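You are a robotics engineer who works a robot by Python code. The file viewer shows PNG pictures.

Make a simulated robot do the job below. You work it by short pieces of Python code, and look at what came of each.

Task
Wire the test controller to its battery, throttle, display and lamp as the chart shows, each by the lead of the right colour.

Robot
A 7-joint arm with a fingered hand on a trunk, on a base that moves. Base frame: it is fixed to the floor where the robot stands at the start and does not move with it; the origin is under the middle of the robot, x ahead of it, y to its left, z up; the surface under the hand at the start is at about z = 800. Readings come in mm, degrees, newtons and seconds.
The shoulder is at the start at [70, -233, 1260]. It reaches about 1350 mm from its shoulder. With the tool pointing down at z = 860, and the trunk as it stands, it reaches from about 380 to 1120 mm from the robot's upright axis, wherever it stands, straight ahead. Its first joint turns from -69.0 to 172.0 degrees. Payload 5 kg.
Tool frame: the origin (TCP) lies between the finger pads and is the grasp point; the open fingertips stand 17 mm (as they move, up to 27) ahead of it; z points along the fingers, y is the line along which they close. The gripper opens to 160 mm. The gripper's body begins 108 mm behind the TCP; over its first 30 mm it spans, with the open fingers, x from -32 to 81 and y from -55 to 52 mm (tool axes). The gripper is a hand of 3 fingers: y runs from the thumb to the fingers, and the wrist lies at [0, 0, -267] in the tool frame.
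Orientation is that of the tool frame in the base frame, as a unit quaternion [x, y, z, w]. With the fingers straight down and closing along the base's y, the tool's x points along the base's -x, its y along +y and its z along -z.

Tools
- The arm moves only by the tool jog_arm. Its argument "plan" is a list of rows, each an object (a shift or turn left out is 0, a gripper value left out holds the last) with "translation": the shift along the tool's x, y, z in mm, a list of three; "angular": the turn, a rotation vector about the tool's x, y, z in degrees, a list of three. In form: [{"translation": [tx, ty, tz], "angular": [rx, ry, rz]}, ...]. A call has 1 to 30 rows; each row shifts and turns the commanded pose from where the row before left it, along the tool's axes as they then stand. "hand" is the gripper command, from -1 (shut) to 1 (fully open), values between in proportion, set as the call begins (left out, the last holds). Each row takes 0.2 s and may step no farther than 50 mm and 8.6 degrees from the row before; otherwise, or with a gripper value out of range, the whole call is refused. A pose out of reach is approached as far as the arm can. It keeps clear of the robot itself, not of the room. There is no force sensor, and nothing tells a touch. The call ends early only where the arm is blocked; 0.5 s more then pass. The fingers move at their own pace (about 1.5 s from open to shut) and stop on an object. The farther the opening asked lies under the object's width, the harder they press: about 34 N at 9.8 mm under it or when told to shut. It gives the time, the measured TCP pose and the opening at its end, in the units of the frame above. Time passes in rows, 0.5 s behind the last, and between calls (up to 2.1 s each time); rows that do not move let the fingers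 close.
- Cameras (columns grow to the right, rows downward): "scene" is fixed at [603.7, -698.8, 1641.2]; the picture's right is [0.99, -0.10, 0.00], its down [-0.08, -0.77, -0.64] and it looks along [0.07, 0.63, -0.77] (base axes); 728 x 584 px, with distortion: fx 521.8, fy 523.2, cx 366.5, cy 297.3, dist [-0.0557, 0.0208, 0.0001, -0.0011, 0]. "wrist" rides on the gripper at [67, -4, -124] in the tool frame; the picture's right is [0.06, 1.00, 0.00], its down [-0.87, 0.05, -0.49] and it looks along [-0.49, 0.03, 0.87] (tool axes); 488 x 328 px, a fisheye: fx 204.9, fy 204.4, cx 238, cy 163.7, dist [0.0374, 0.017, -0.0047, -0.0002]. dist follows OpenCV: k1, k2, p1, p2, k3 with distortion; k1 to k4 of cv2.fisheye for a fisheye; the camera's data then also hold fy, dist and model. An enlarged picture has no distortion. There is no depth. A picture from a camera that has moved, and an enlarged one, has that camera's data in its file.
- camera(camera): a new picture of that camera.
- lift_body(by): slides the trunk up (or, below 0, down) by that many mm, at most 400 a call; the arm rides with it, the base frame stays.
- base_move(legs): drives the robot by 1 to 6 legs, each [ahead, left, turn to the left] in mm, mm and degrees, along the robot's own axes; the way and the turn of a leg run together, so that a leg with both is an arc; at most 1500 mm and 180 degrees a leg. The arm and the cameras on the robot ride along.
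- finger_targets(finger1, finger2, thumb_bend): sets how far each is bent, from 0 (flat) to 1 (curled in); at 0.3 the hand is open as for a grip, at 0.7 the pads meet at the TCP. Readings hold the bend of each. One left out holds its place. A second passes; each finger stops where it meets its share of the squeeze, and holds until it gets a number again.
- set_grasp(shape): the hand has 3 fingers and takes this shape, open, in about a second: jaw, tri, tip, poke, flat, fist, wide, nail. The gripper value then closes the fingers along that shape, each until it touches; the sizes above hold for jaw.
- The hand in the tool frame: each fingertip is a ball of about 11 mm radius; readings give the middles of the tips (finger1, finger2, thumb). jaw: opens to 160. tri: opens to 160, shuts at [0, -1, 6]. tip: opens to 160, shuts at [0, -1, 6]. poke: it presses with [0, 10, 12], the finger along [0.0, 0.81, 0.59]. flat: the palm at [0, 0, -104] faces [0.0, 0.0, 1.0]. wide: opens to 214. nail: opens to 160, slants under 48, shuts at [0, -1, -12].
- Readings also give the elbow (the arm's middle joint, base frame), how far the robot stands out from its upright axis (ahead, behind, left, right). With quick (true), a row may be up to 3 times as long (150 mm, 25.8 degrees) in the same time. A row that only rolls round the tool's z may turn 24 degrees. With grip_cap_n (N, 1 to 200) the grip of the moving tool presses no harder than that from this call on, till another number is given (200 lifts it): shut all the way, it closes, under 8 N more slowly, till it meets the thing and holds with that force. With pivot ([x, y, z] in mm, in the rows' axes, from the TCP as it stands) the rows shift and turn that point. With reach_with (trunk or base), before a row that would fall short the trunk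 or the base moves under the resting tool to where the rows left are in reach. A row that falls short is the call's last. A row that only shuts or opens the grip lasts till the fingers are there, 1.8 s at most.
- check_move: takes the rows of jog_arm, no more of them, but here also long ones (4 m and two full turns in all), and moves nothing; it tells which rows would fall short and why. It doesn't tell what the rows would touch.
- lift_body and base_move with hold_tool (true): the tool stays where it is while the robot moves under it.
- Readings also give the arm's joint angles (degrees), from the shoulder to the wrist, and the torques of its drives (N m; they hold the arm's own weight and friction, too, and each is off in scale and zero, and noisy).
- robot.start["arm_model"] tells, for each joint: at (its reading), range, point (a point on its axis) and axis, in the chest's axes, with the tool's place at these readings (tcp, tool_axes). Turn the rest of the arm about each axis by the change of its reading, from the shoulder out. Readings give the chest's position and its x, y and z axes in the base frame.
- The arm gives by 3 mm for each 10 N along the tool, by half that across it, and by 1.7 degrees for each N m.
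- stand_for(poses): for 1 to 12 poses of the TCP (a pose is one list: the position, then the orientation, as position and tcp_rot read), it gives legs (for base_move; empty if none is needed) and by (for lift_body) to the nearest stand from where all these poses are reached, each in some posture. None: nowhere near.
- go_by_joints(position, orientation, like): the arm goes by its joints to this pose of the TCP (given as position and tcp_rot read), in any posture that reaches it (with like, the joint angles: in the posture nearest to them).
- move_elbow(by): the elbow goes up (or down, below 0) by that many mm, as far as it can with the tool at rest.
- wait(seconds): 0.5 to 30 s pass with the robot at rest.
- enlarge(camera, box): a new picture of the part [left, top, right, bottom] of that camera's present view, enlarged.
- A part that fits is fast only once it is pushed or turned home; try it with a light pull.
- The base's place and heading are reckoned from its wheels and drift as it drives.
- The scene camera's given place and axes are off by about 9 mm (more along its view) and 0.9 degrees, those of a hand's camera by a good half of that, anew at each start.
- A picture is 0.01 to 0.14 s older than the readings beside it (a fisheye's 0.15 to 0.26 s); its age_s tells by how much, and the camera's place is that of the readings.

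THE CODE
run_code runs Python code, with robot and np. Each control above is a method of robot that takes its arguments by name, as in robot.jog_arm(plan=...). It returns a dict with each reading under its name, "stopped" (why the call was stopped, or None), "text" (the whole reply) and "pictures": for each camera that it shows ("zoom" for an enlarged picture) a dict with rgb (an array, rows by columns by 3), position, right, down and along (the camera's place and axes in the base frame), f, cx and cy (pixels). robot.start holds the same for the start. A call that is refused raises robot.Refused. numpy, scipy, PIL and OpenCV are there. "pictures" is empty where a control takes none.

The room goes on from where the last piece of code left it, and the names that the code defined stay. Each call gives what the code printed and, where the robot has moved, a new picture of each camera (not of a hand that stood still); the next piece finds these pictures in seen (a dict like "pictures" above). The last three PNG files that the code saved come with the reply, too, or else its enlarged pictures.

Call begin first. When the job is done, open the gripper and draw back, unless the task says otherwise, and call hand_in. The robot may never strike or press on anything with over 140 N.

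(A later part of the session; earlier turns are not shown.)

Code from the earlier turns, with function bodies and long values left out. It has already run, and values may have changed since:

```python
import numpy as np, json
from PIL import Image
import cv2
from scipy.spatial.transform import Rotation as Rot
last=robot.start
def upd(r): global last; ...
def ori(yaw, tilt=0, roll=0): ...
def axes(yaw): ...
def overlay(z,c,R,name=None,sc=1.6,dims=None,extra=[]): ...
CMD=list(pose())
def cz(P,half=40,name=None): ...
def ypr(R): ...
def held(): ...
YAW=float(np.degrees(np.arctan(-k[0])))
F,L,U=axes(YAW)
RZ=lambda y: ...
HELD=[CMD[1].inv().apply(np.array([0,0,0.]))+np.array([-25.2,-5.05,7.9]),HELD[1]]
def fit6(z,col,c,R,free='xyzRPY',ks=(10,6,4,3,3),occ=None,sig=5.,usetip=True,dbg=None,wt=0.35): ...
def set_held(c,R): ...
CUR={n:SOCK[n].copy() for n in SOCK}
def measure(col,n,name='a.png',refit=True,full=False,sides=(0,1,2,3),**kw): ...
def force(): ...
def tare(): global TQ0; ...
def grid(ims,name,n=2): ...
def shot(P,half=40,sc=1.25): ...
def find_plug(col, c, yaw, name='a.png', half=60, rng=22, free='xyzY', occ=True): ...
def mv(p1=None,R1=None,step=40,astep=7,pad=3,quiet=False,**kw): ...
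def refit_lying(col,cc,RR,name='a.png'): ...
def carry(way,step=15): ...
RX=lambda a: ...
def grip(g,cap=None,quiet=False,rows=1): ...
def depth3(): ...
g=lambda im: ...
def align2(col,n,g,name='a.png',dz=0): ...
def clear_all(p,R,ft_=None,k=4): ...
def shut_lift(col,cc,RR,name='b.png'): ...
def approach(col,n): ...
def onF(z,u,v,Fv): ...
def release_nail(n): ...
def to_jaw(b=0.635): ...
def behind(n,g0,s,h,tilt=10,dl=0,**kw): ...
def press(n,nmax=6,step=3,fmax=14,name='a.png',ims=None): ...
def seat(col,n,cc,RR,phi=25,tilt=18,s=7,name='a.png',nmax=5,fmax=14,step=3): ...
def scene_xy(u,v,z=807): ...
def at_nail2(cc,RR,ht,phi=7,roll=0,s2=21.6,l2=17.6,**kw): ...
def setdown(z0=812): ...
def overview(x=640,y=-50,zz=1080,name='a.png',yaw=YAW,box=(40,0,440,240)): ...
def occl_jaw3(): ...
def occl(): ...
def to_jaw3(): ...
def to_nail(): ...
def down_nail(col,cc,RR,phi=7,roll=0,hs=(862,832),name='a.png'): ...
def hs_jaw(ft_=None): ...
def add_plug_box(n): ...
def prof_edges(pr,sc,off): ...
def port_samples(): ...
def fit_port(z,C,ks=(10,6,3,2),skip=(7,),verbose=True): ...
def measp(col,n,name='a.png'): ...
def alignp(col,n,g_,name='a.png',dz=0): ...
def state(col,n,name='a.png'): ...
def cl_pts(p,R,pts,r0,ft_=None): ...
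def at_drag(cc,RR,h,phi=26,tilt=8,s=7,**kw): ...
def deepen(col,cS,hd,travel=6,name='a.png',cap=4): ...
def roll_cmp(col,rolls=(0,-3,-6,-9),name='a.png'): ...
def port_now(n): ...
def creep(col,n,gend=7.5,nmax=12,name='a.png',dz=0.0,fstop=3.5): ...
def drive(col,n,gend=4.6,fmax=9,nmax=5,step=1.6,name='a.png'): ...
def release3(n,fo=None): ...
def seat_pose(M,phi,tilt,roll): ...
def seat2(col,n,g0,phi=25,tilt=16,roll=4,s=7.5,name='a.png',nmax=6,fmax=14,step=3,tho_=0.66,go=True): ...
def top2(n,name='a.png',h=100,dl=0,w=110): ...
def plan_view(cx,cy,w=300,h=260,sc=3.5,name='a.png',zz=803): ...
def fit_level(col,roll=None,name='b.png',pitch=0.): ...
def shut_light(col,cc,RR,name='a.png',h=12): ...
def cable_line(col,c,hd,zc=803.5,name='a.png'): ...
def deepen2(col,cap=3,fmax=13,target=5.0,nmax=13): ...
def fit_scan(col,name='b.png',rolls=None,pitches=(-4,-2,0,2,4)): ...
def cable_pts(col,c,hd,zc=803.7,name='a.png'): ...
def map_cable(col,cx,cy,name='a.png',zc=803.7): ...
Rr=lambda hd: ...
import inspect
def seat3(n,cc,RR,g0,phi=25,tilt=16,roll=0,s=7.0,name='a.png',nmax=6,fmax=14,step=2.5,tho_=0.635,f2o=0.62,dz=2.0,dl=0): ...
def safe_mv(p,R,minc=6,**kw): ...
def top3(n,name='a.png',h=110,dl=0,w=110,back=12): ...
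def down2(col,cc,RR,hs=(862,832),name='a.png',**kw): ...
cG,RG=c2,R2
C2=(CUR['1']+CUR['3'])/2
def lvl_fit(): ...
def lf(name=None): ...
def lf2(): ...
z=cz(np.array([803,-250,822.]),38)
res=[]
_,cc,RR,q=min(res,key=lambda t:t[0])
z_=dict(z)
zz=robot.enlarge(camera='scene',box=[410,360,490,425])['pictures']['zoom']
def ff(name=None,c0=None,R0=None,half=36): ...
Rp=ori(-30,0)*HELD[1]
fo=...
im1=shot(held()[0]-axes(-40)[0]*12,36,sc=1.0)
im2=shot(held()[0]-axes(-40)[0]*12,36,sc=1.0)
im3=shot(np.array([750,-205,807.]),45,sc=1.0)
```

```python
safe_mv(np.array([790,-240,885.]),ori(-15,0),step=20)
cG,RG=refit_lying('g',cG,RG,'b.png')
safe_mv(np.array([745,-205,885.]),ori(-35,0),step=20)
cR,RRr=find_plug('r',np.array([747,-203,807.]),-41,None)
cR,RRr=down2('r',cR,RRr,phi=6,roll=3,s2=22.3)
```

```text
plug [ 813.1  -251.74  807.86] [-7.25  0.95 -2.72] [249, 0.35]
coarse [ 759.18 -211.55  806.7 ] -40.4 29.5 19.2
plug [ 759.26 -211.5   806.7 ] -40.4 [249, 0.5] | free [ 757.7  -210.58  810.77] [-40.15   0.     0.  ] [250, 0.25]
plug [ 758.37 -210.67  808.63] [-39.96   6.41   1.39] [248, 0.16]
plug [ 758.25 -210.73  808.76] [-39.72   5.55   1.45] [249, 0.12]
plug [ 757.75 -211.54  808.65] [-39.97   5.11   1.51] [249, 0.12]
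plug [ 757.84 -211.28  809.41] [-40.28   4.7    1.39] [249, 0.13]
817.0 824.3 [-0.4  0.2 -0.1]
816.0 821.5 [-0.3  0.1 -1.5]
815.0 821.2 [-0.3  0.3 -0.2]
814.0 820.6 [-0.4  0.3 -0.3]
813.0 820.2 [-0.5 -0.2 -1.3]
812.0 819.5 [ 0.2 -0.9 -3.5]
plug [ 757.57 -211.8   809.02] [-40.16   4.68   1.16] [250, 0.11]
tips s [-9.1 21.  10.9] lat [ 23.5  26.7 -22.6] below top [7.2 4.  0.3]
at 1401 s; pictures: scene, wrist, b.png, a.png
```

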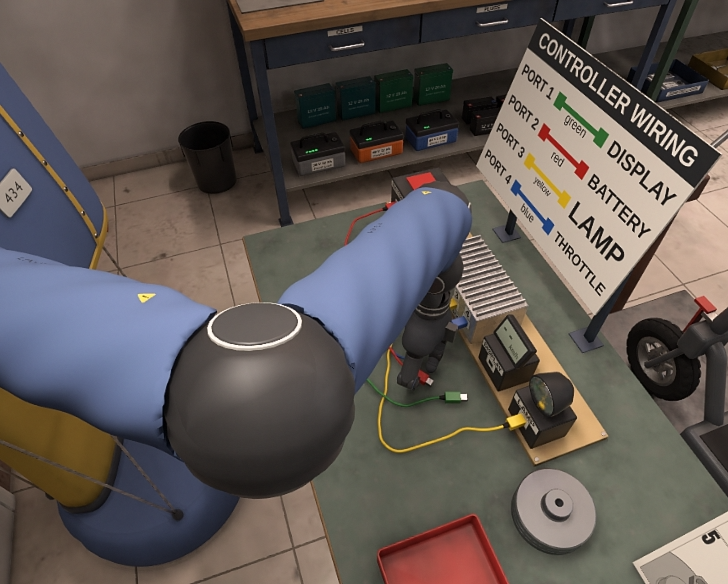

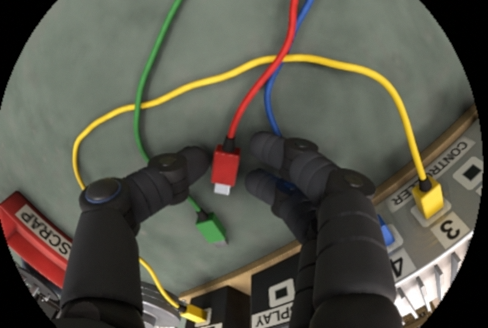

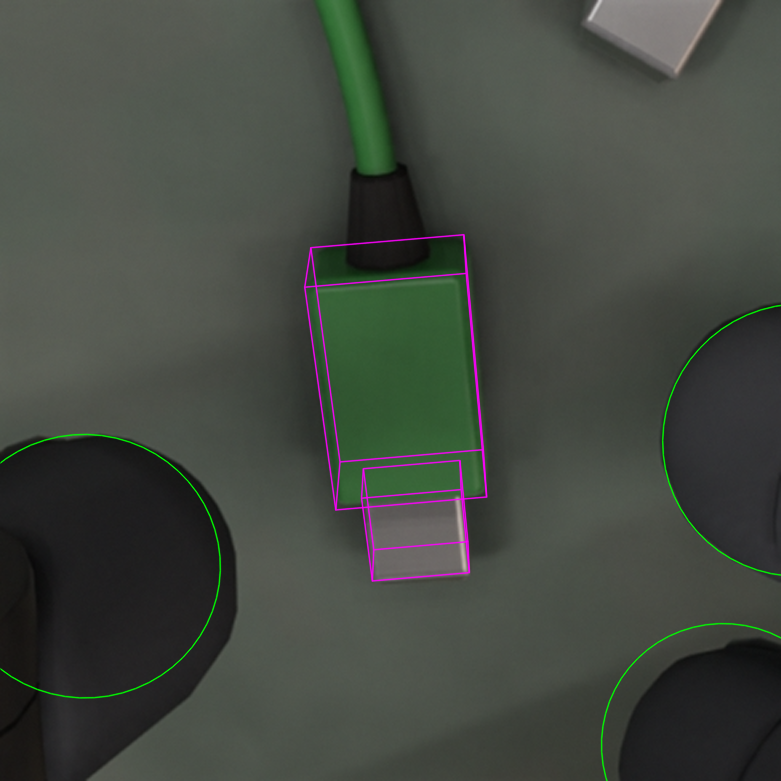

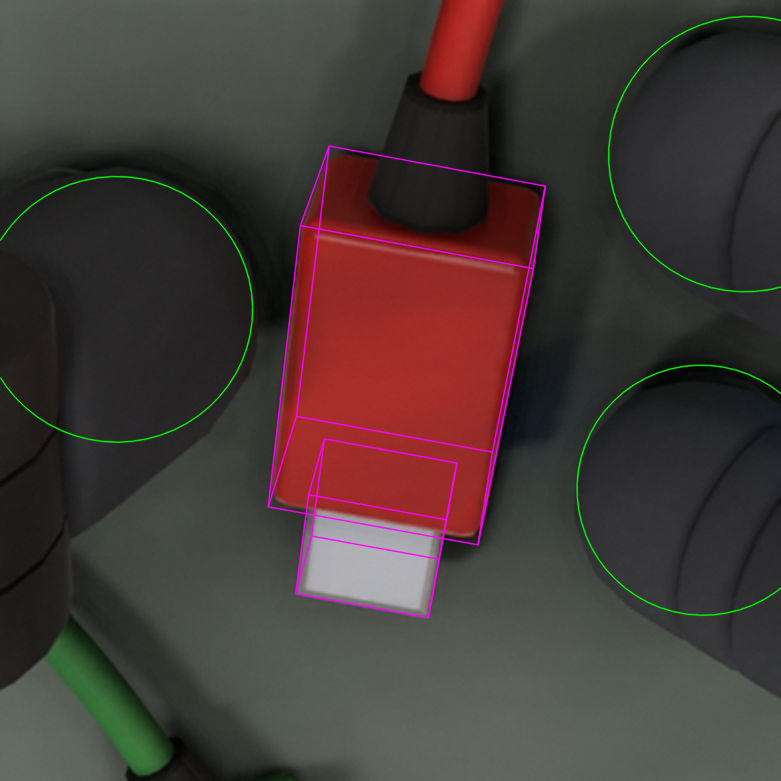

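```python
grip(-1,cap=5); upd(robot.wait(seconds=1)); print(last['fingertips'],force().round(1))
ff(None,cR,RRr)
mv(CMD[0]+[0,0,12],step=5,quiet=True); ff('a.png')
hd=ypr(RG)[0]; a=axes(hd)[0]; cH,RH=held()
carry([(np.r_[cH[:2],831],RH),(np.r_[(cG-a*40)[:2],831],RZ(hd)*RX(-1))],step=5)
ff('b.png')
cH,RH=held(); z=cz(cG-a*8,40)
oc=list(occl())+[(cH+RH.apply([x,y,0]),r) for x,y,r in [(-6,0,12),(-16,0,12),(3,0,8.5),(9,3,5.5),(9,-3,5.5),(-2,6,6),(-2,-6,6)]]
c2,R2,q=fit6(z,'g',cG,RZ(hd),free='xyY',ks=(20,10,5,4),usetip=False,occ=oc); print(c2,ypr(R2),q,cG)
z_=dict(z); z_['rgb']=g(z['rgb']); Image.fromarray(overlay(z_,c2,R2)).save('c.png')
```

```text
grip -1 [[15.1, 15.8, 7.4], [-14.7, 18.3, 5.6], [0.3, -16.7, 5.2]] 10.1
[[15.0, 17.0, 6.2], [-14.7, 18.3, 5.6], [0.5, -16.1, 5.4]] [-1.2 -0.5 -3. ]
[ 760.2 -209.2  809.3] [173, 0.25, 0.05, 0.04, 0.22] in tool [-19.6   0.1  10.1]
   f1/f2/th: s [-8.6 20.7  9.8] lat [ 12.5  17.4 -18.6] below top [4.6 2.3 2.9] plug ypr [-41.5    3.16  -3.35] hand ypr [-34.29   0.31  -2.98]
[ 760.1 -209.3  820.8] [172, 0.26, 0.06, -0.01, 0.24] in tool [-19.6   0.1  10.6]
   f1/f2/th: s [-8.6 20.5  9.7] lat [ 12.5  17.9 -18.6] below top [4.2 3.6 2.9] plug ypr [-41.56   3.71  -4.42] hand ypr [-34.29   0.31  -2.98]
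at [ 773.42 -246.69  831.  ] [108.1, 38.8, -123.9, 107.2, -63.3, 3.6, 65.9] err [3.94 6.67 0.1 ] [[-14.5, 18.8, 7.7], [0.5, -16.1, 5.4]]
[ 773.5 -246.8  830.9] [174, 0.26, 0.01, 0.05, 0.17] in tool [-19.7  -0.1  10.7]
   f1/f2/th: s [-8.9 20.2  9.9] lat [ 13.   17.9 -18.7] below top [4.5 3.5 2.8] plug ypr [-7.87 -0.42 -1.11] hand ypr [-0.18 -3.79 -0.05]
[ 812.93 -253.31  807.86] [-7.2  0.   0. ] [123, 0.15] [ 813.1  -251.74  807.86]
at 1408 s; pictures: scene, wrist, a.png, b.png, c.png
```

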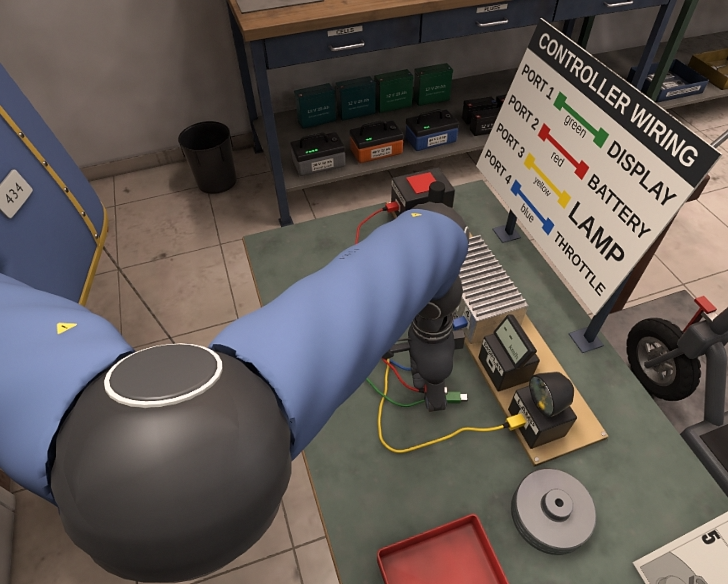

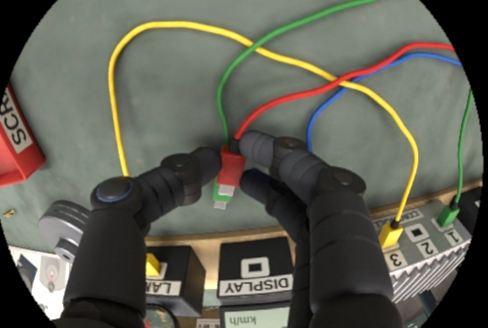

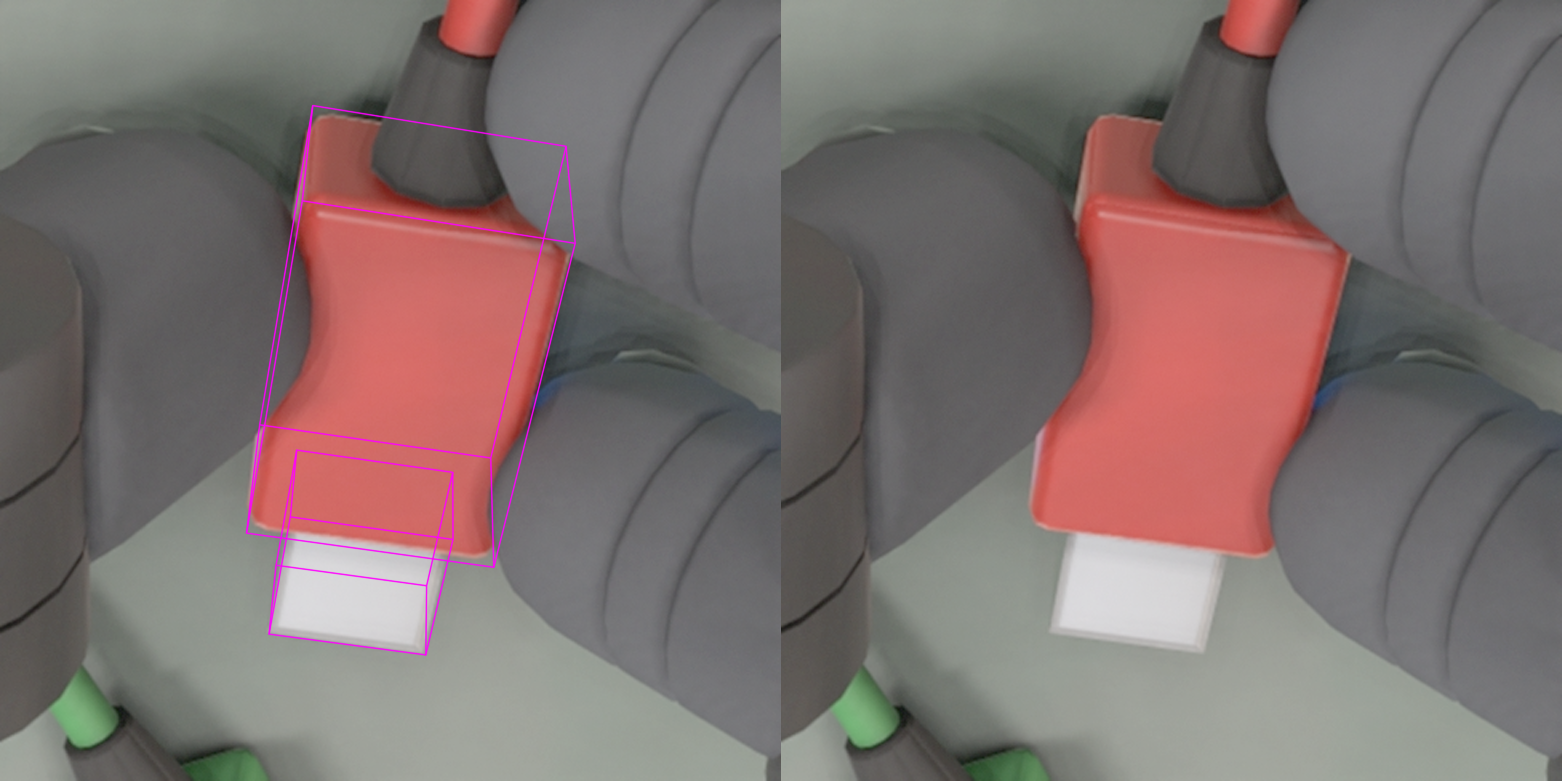

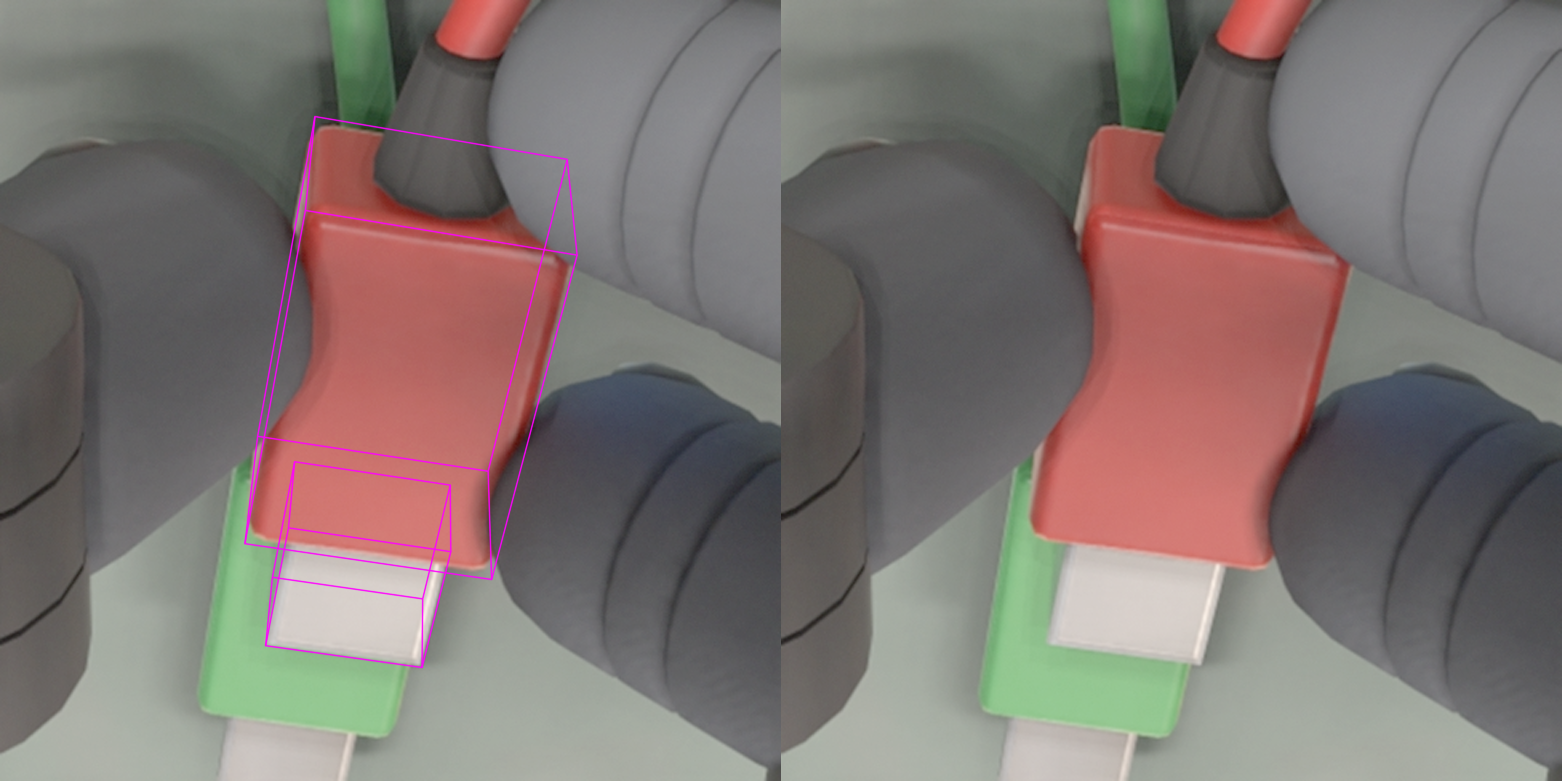

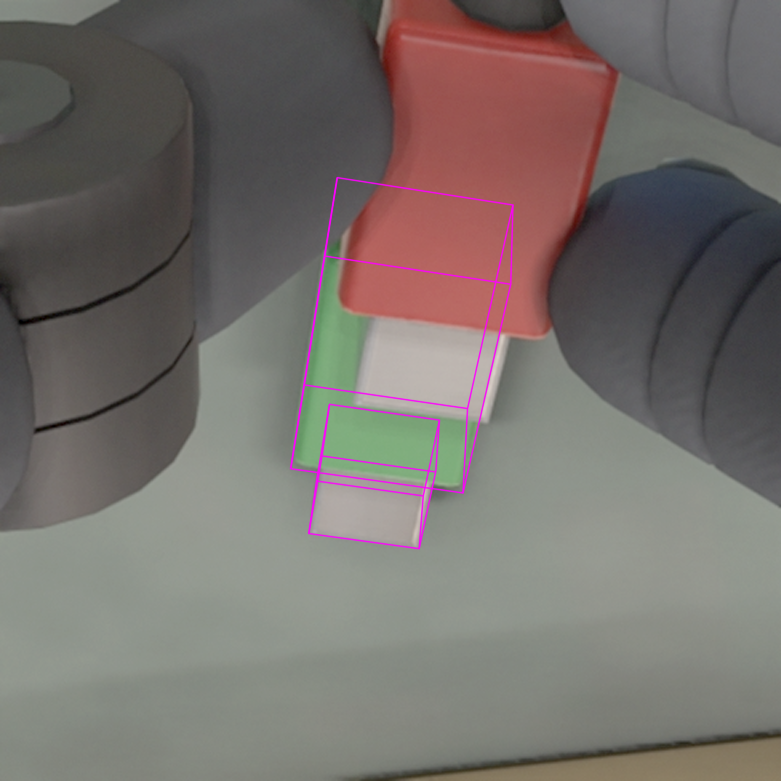

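```python
cG,RG=c2,R2; hd=ypr(RG)[0]; a=axes(hd)[0]; c=np.r_[cG[:2],0]-a*1.5+axes(hd)[1]*0.4
carry([(c+U*831,RZ(hd)*RX(-0.5)),(c+U*825.5,RZ(hd)*RX(-0.5))],step=5)
grip(-1,cap=4,rows=2); tare(); ims=[]
for i in range(12):
    mv(CMD[0]-[0,0,1.0 if force()[2]>-6 else 0.7],quiet=True); fo=force(); print(i,'force',fo.round(1))
    if fo[2]<-2:
        im=ff(None); ims.append(cv2.resize(im[:,:im.shape[1]//2],(488,488)))
        if fo[2]<-11.5 or HELD[0][2]<9.2: break
grid(ims[-6:],'a.png',3)
```

```text
at [ 811.49 -252.73  825.5 ] [106.7, 37.7, -123.4, 101.4, -62.8, 5.5, 61.5] err [2.21 5.25 0.12] [[-14.5, 18.8, 7.7], [0.5, -16.1, 5.4]]
grip -1 [[15.0, 17.8, 6.9], [-14.5, 18.8, 7.7], [0.5, -16.1, 5.4]] 9.4
0 force [ 0.6 -0.3 -1.7]
1 force [ 0.2 -0.3 -0.5]
2 force [ 0.7 -0.5 -1.8]
3 force [ 0.7 -0.7 -4.3]
[ 811.6 -252.6  821.8] [170, 0.23, 0.03, -0.04, 0.21] in tool [-19.8   0.1  10.4]
   f1/f2/th: s [-8.3 20.1  9.8] lat [ 11.2  17.8 -18.8] below top [4.1 4.  2.8] plug ypr [-7.13 -0.14  0.19] hand ypr [ 0.45 -3.46  0.61]
4 force [ 0.3 -0.6 -4.4]
[ 811.6 -252.6  821.2] [171, 0.23, 0.03, -0.05, 0.22] in tool [-19.9   0.   10. ]
   f1/f2/th: s [-8.3 20.1  9.8] lat [ 11.2  17.8 -18.8] below top [4.3 4.3 3.2] plug ypr [-7.16 -0.42 -0.06] hand ypr [ 0.45 -3.46  0.61]
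5 force [ 1.   0.2 -7.4]
[ 811.6 -252.8  820.3] [171, 0.2, 0.03, -0.02, 0.2] in tool [-19.8  -0.1   9.9]
   f1/f2/th: s [-8.3 20.1  9.7] lat [ 11.4  18.  -18.6] below top [4.7 4.5 3.3] plug ypr [-7.11 -0.04  0.34] hand ypr [ 0.45 -3.46  0.61]
6 force [ 1.5 -0.7 -8. ]
[ 811.5 -252.6  820.1] [170, 0.25, 0.04, -0.04, 0.2] in tool [-19.7   0.1   9.3]
   f1/f2/th: s [-8.2 20.2  9.9] lat [ 11.2  17.9 -18.7] below top [5.2 5.1 3.8] plug ypr [-7.1  -0.04  0.3 ] hand ypr [ 0.45 -3.46  0.61]
7 force [ 1.8 -1.5 -8.7]
[ 811.6 -252.6  819.2] [171, 0.25, 0.04, -0.03, 0.21] in tool [-19.9   0.    9.6]
   f1/f2/th: s [-8.3 20.1  9.7] lat [ 11.3  17.9 -18.7] below top [5.  4.8 3.5] plug ypr [-7.08 -0.03  0.42] hand ypr [ 0.45 -3.46  0.61]
8 force [ 0.9 -1.  -7.9]
[ 811.6 -252.7  818.7] [171, 0.22, 0.03, -0.02, 0.19] in tool [-19.9  -0.    9.4]
   f1/f2/th: s [-8.3 20.1  9.7] lat [ 11.3  17.9 -18.7] below top [5.1 5.  3.7] plug ypr [-7.09 -0.09  0.39] hand ypr [ 0.45 -3.46  0.61]
9 force [  1.9   0.  -10.3]
[ 811.5 -252.9  818.7] [169, 0.26, 0.05, -0.05, 0.2] in tool [-19.8  -0.2   8.7]
   f1/f2/th: s [-8.4 21.5  9.7] lat [ 11.1  17.3 -18.4] below top [5.9 4.4 4.5] plug ypr [-6.87  0.06  0.38] hand ypr [ 0.45 -3.46  0.61]
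at 1422 s; pictures: scene, wrist, a.png
```

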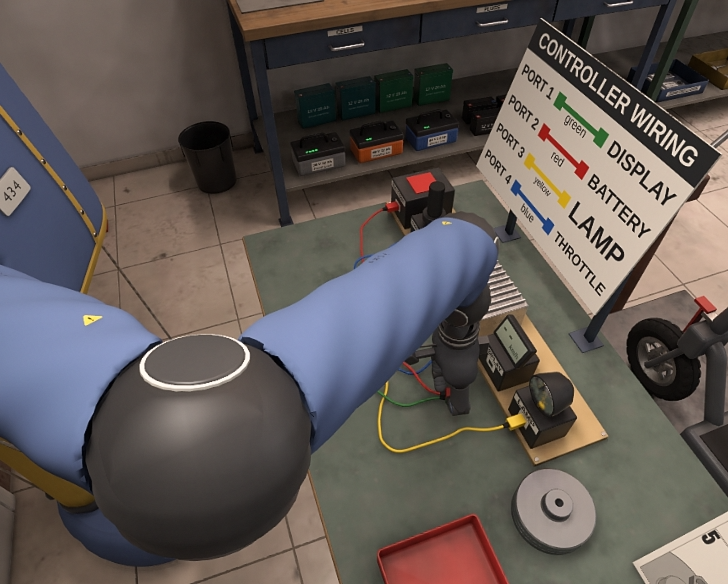

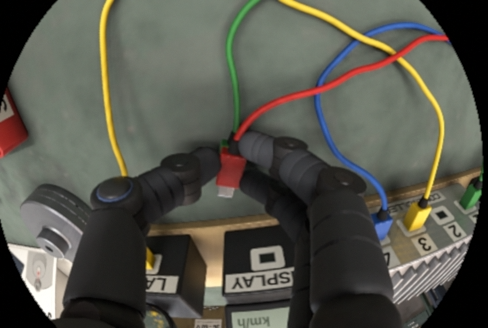

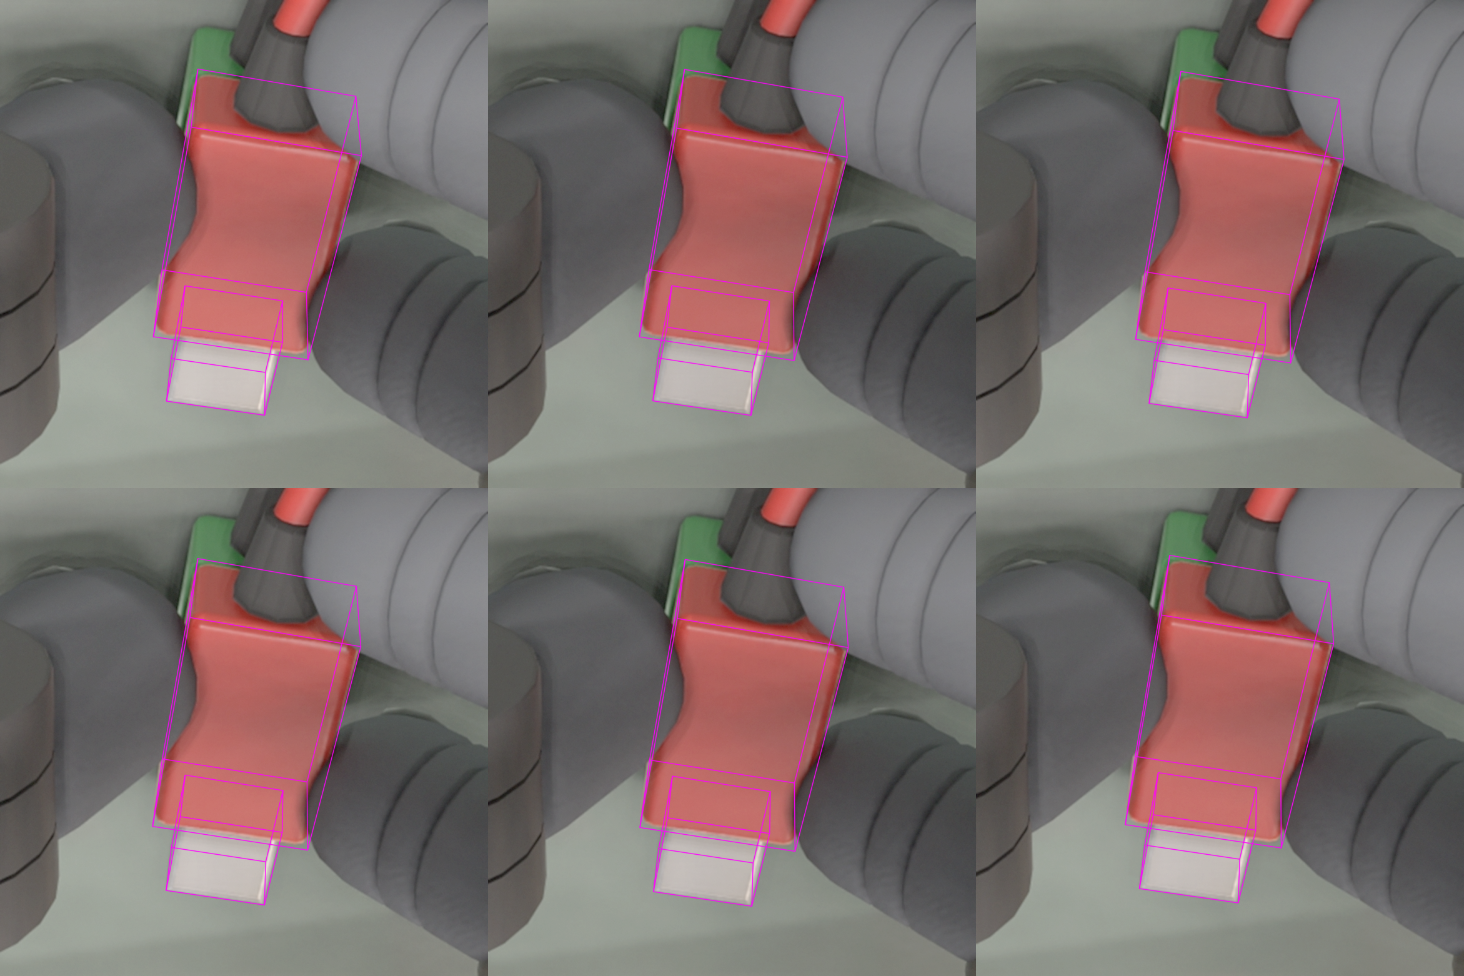

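```python
grip(-1,cap=14,rows=3)
mv(CMD[0]+[0,0,26],step=5,quiet=True)
ff('a.png')
for gp in (28,16,10,7,4):
    Rt=RZ(YAW)*HELD[1].inv(); p=C2-F*gp-Rt.apply(HELD[0]); print(gp,clear_all(p,Rt,k=6))
```

```text
grip -1 [[14.8, 15.4, 6.0], [-15.7, 17.8, 6.4], [0.5, -16.1, 5.4]] 10.4
[ 811.8 -253.   844.9] [157, 0.15, 0.01, 0.0, 0.21] in tool [-20.1  -0.3   8.5]
   f1/f2/th: s [-8.6 21.   9.4] lat [ 11.1  17.2 -17.2] below top [3.5 3.8 4.4] plug ypr [-6.63 -2.85 -2.81] hand ypr [ 0.45 -3.46  0.61]
28 [(4.5, 14, 15), (8.6, 13, 15), (9.8, 1, 13), (11.1, 15, 15), (12.7, 2, 13), (14.6, 0, 13)]
16 [(2.5, 1, 13), (3.2, 14, 15), (7.3, 2, 13), (7.9, 13, 15), (8.2, 0, 13), (9.9, 15, 15)]
10 [(1.4, 1, 13), (3.2, 14, 15), (6.0, 13, 0), (6.1, 15, 0), (6.5, 14, 0), (6.7, 2, 13)]
7 [(1.4, 1, 13), (3.0, 13, 0), (3.1, 15, 0), (3.2, 14, 15), (3.5, 14, 0), (6.7, 2, 13)]
4 [(-0.0, 13, 0), (0.1, 15, 0), (0.5, 14, 0), (1.4, 1, 13), (3.2, 14, 15), (4.3, 16, 0)]
at 1425 s; pictures: scene, wrist, a.png
```

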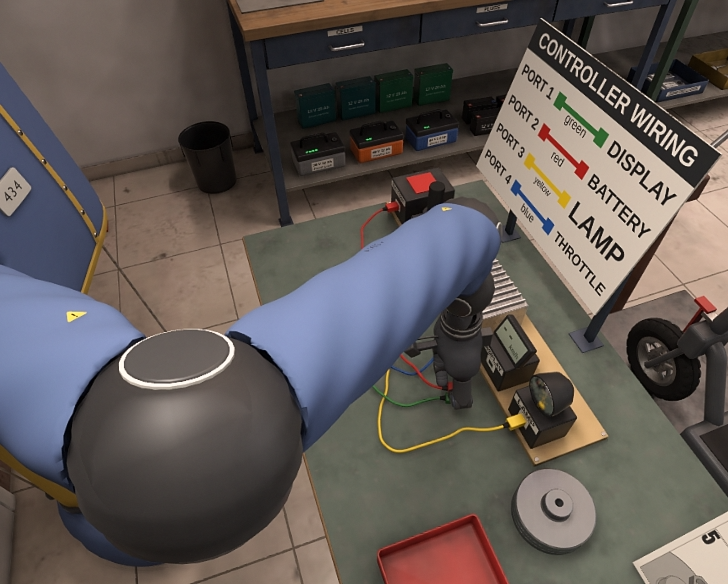

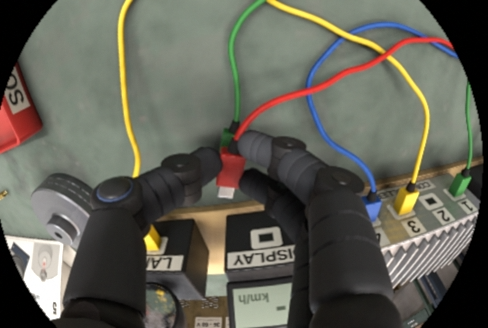

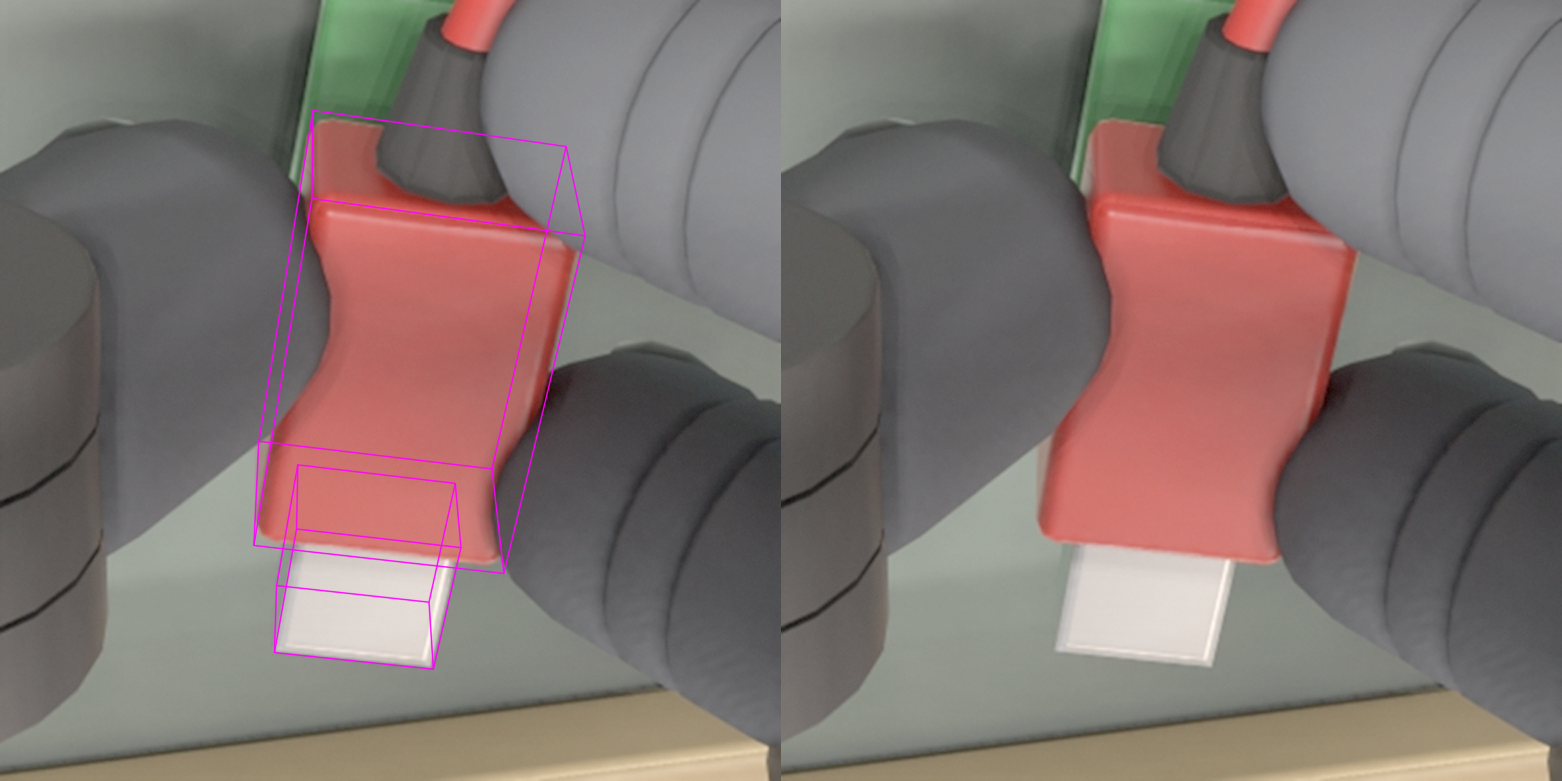

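```python
carry([((790,-225,875),-8),((755,-150,900),0),((742,-70,905),8),(C2-F*62+U*40,YAW)],step=10)
ff('a.png');
```

```text
at [766.47 -39.2  893.29] [108.7, 23.8, -116.9, 103.4, -63.6, 13.6, 58.8] err [1.56 5.   0.92] [[-15.3, 17.8, 6.9], [0.4, -14.9, 5.1]]
[766.2 -38.5 893.6] [147, 0.36, 0.05, -0.55, 0.25] in tool [-20.1   0.5   8.3]
   f1/f2/th: s [-8.1 21.6  8.9] lat [ 11.6  16.8 -17.3] below top [4.3 4.6 4.1] plug ypr [15.14  0.07  1.99] hand ypr [20.22 -0.97  3.76]
at 1433 s; pictures: scene, wrist, a.png
```

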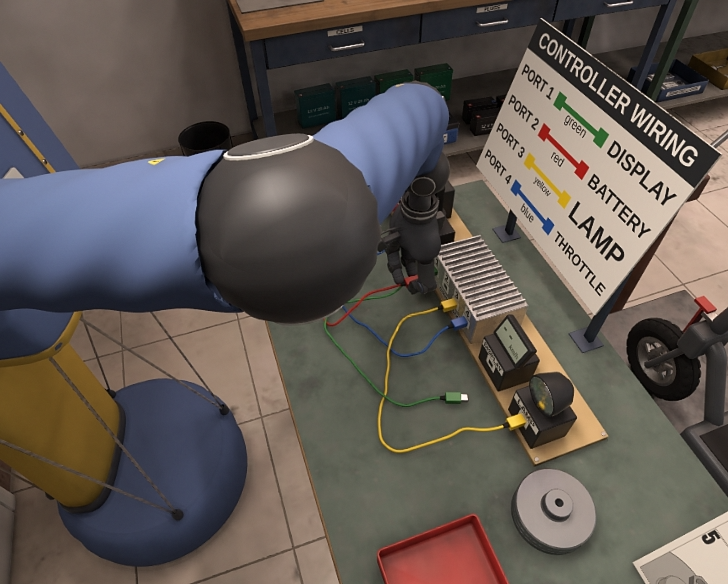

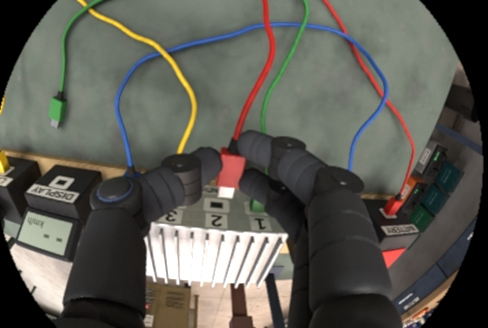

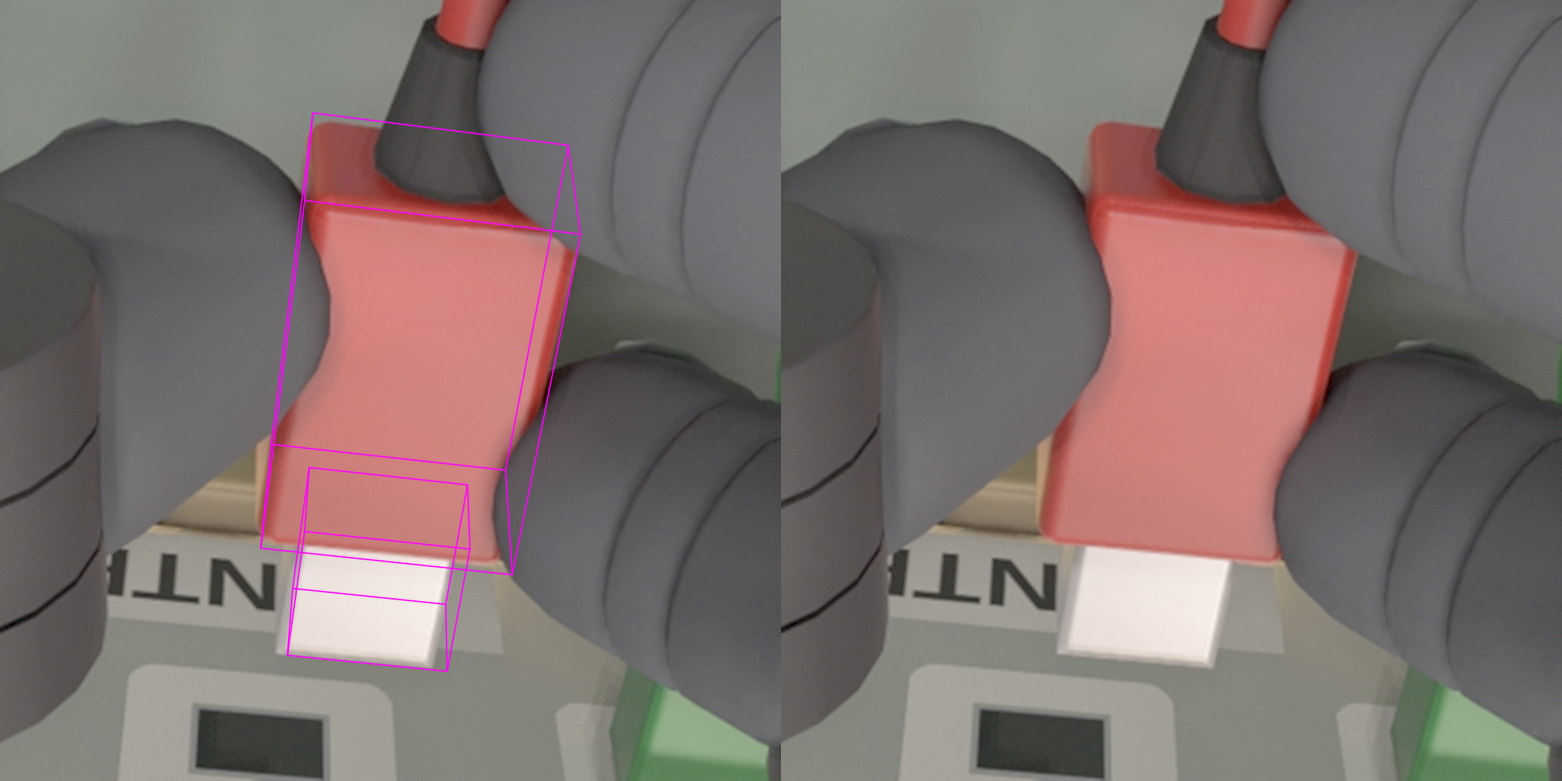

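```python
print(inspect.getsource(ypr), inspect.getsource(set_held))
E=lambda y:Rot.from_euler('ZYX',y,degrees=True)
Rh=E([0.45,-3.46,0.61])*ori(0,0); HELD[1]=Rh.inv()*E([-6.63,-2.85,-2.81]); HELD[0]=np.array([-20.1,-0.3,8.5]); H0=[HELD[0].copy(),HELD[1]]
CUR['2']=C2.copy()
carry([(C2-F*56+U*18,YAW),(C2-F*50,YAW)],step=7)
measure('r','2','a.png',refit=False,full=True)
cH,RH=held(); z=cz(cH+RH.apply([-8,0,0]),32); z_=dict(z); z_['rgb']=g(z['rgb']); Image.fromarray(overlay(z_,cH,RH)).save('b.png')
```

```text
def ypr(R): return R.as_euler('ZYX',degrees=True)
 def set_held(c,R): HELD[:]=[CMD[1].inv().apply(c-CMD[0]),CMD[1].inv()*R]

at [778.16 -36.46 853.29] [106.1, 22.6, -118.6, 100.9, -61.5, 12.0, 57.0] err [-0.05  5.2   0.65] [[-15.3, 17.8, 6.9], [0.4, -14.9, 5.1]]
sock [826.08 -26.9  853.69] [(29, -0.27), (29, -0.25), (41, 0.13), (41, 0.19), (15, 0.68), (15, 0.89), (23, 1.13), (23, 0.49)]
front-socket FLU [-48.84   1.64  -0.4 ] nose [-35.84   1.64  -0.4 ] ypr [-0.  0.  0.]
at 1436 s; pictures: scene, wrist, a.png, b.png
```

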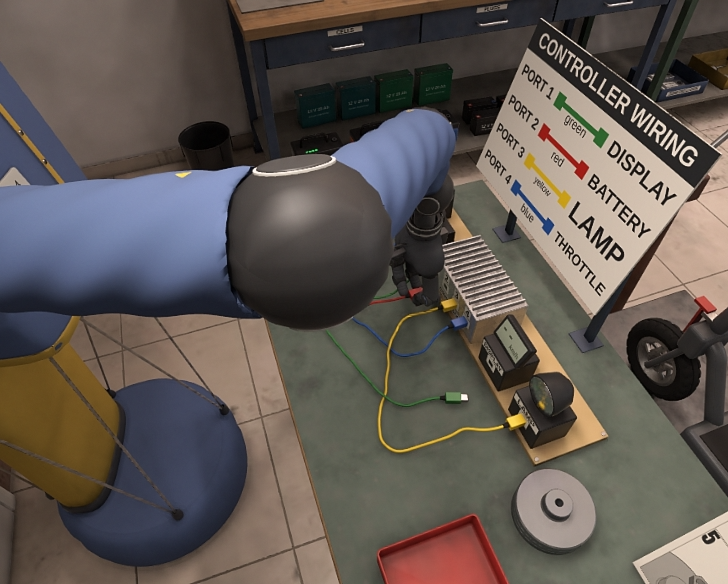

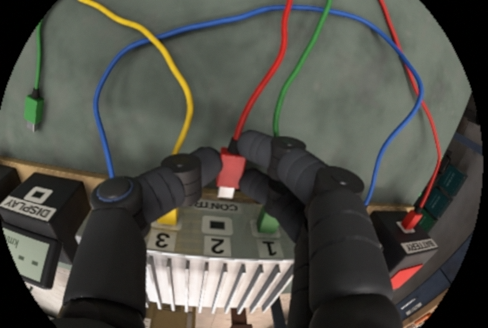

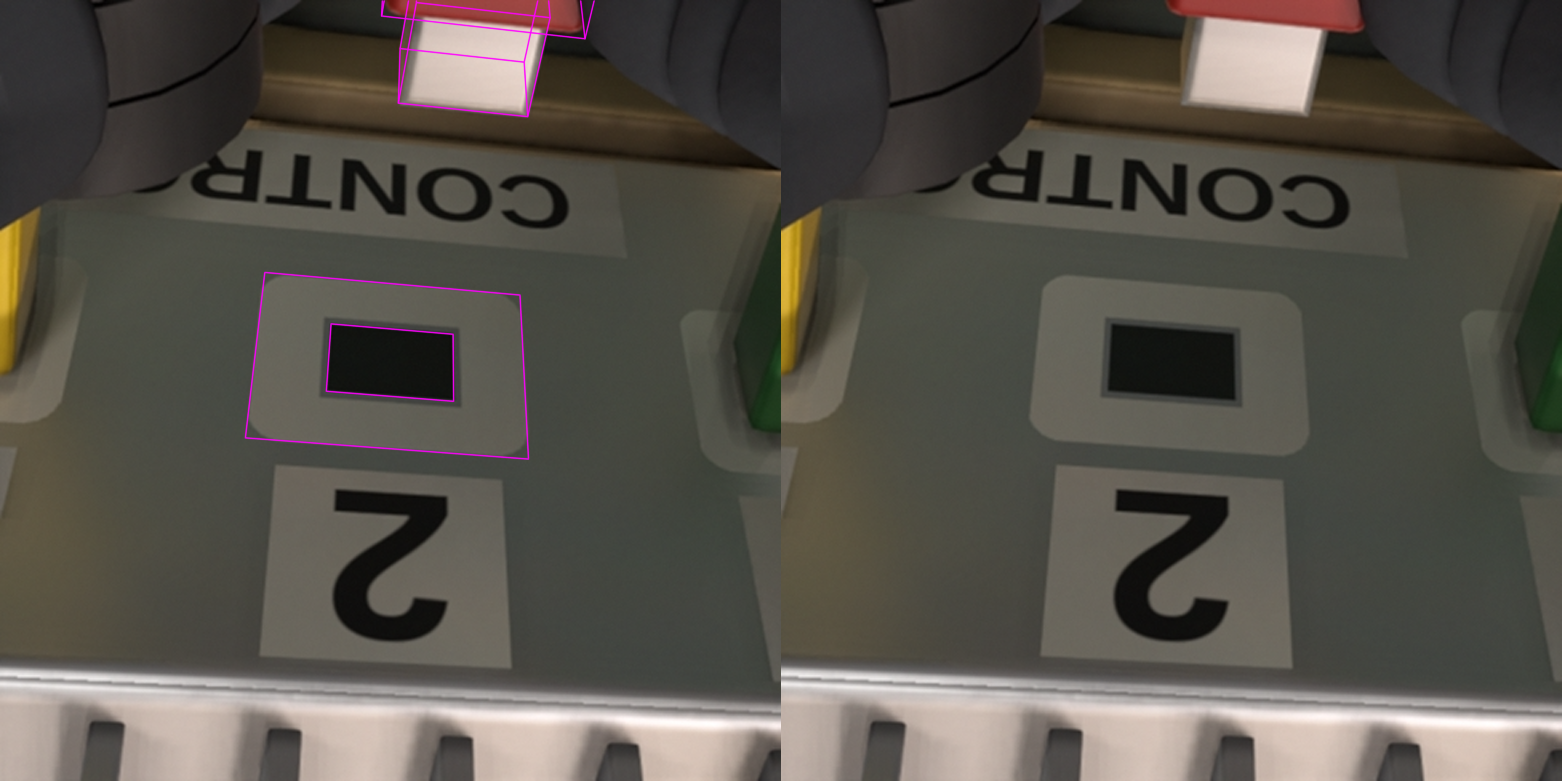

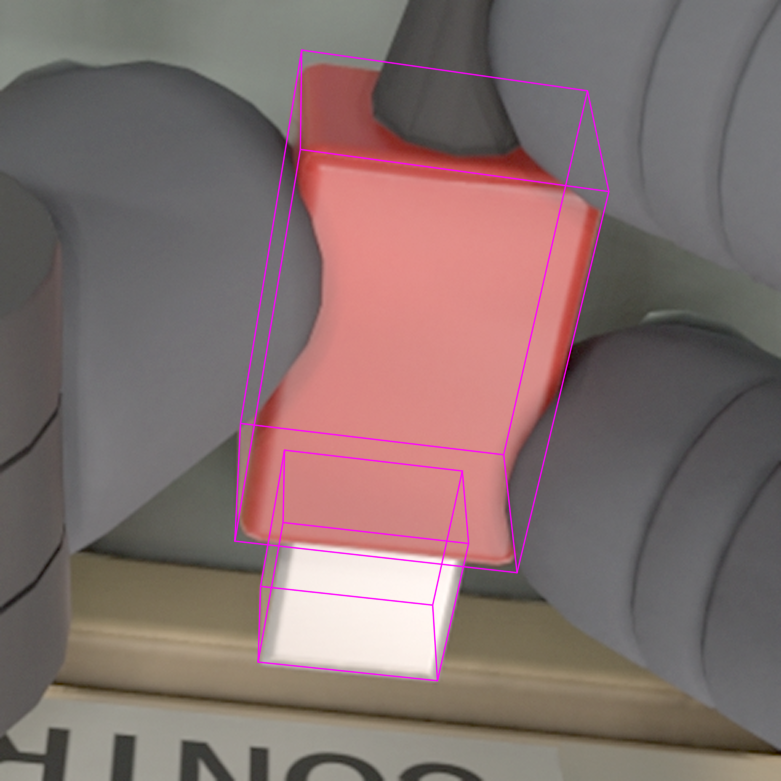

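```python
tare()
for gp in (40,33,27,21,16.5):
    alignp('r','2',gp,'a.png' if gp<17 else None); fo=force(); print('   force',fo.round(1),last['fingertips'])
    if np.abs(fo).max()>4: break
```

```text
port [ 797.   -215.28  854.12] pitch -0.25 [(26, -0.21), (36, 0.32), (40, 0.02), (36, 0.26), (15, 1.11), (15, -0.45), (23, 0.27)]
front-socket FLU [-38.88   0.47  -0.44] pose err [ 2.37  4.14 -0.95]
   force [ 0.1 -0.5  1. ] [[14.8, 15.4, 6.0], [-15.3, 17.8, 6.9], [0.4, -14.9, 5.1]]
port [ 795.21 -215.67  855.28] pitch 5.09 [(23, -0.19), (34, 0.45), (31, -0.04), (2, -2.54), (15, 2.46), (15, -1.47), (23, 0.01)]
front-socket FLU [-31.21   0.39  -1.16] pose err [ 2.75  5.   -0.18]
   force [ 0.2 -0.4 -0.2] [[14.8, 15.4, 6.0], [-15.3, 17.8, 6.9], [0.4, -14.9, 5.1]]
port [ 795.77 -215.61  854.22] pitch -0.44 [(36, -0.16), (31, 0.61), (29, -0.0), (36, 0.13), (15, 0.9), (15, -0.45), (23, 0.26)]
front-socket FLU [-27.56  -0.06   1.06] pose err [ 3.04  6.19 -1.04]
   force [ 0.4 -0.2  0.3] [[14.8, 15.4, 6.0], [-15.3, 17.8, 6.9], [0.4, -14.9, 5.1]]
port [ 796.85 -215.51  853.67] pitch -0.43 [(36, -0.11), (27, 0.23), (32, 0.03), (40, 0.23), (15, 0.85), (15, -0.63), (23, 0.42)]
front-socket FLU [-22.08  -0.09   0.55] pose err [ 3.47  4.38 -1.78]
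   force [ 0.2 -0.2  0.1] [[14.8, 15.4, 6.0], [-15.3, 17.8, 6.9], [0.4, -14.9, 5.1]]
port [ 797.18 -215.78  853.73] pitch -0.31 [(36, -0.1), (36, 0.41), (40, 0.0), (40, 0.21), (13, 1.03), (15, -0.94), (23, 0.35)]
front-socket FLU [-16.83   0.27  -0.06] pose err [ 2.38  5.08 -0.63]
   force [ 0.1 -0.1  1. ] [[14.8, 15.4, 6.0], [-15.3, 17.8, 6.9], [0.4, -14.9, 5.1]]
at 1442 s; pictures: scene, wrist, a.png
```

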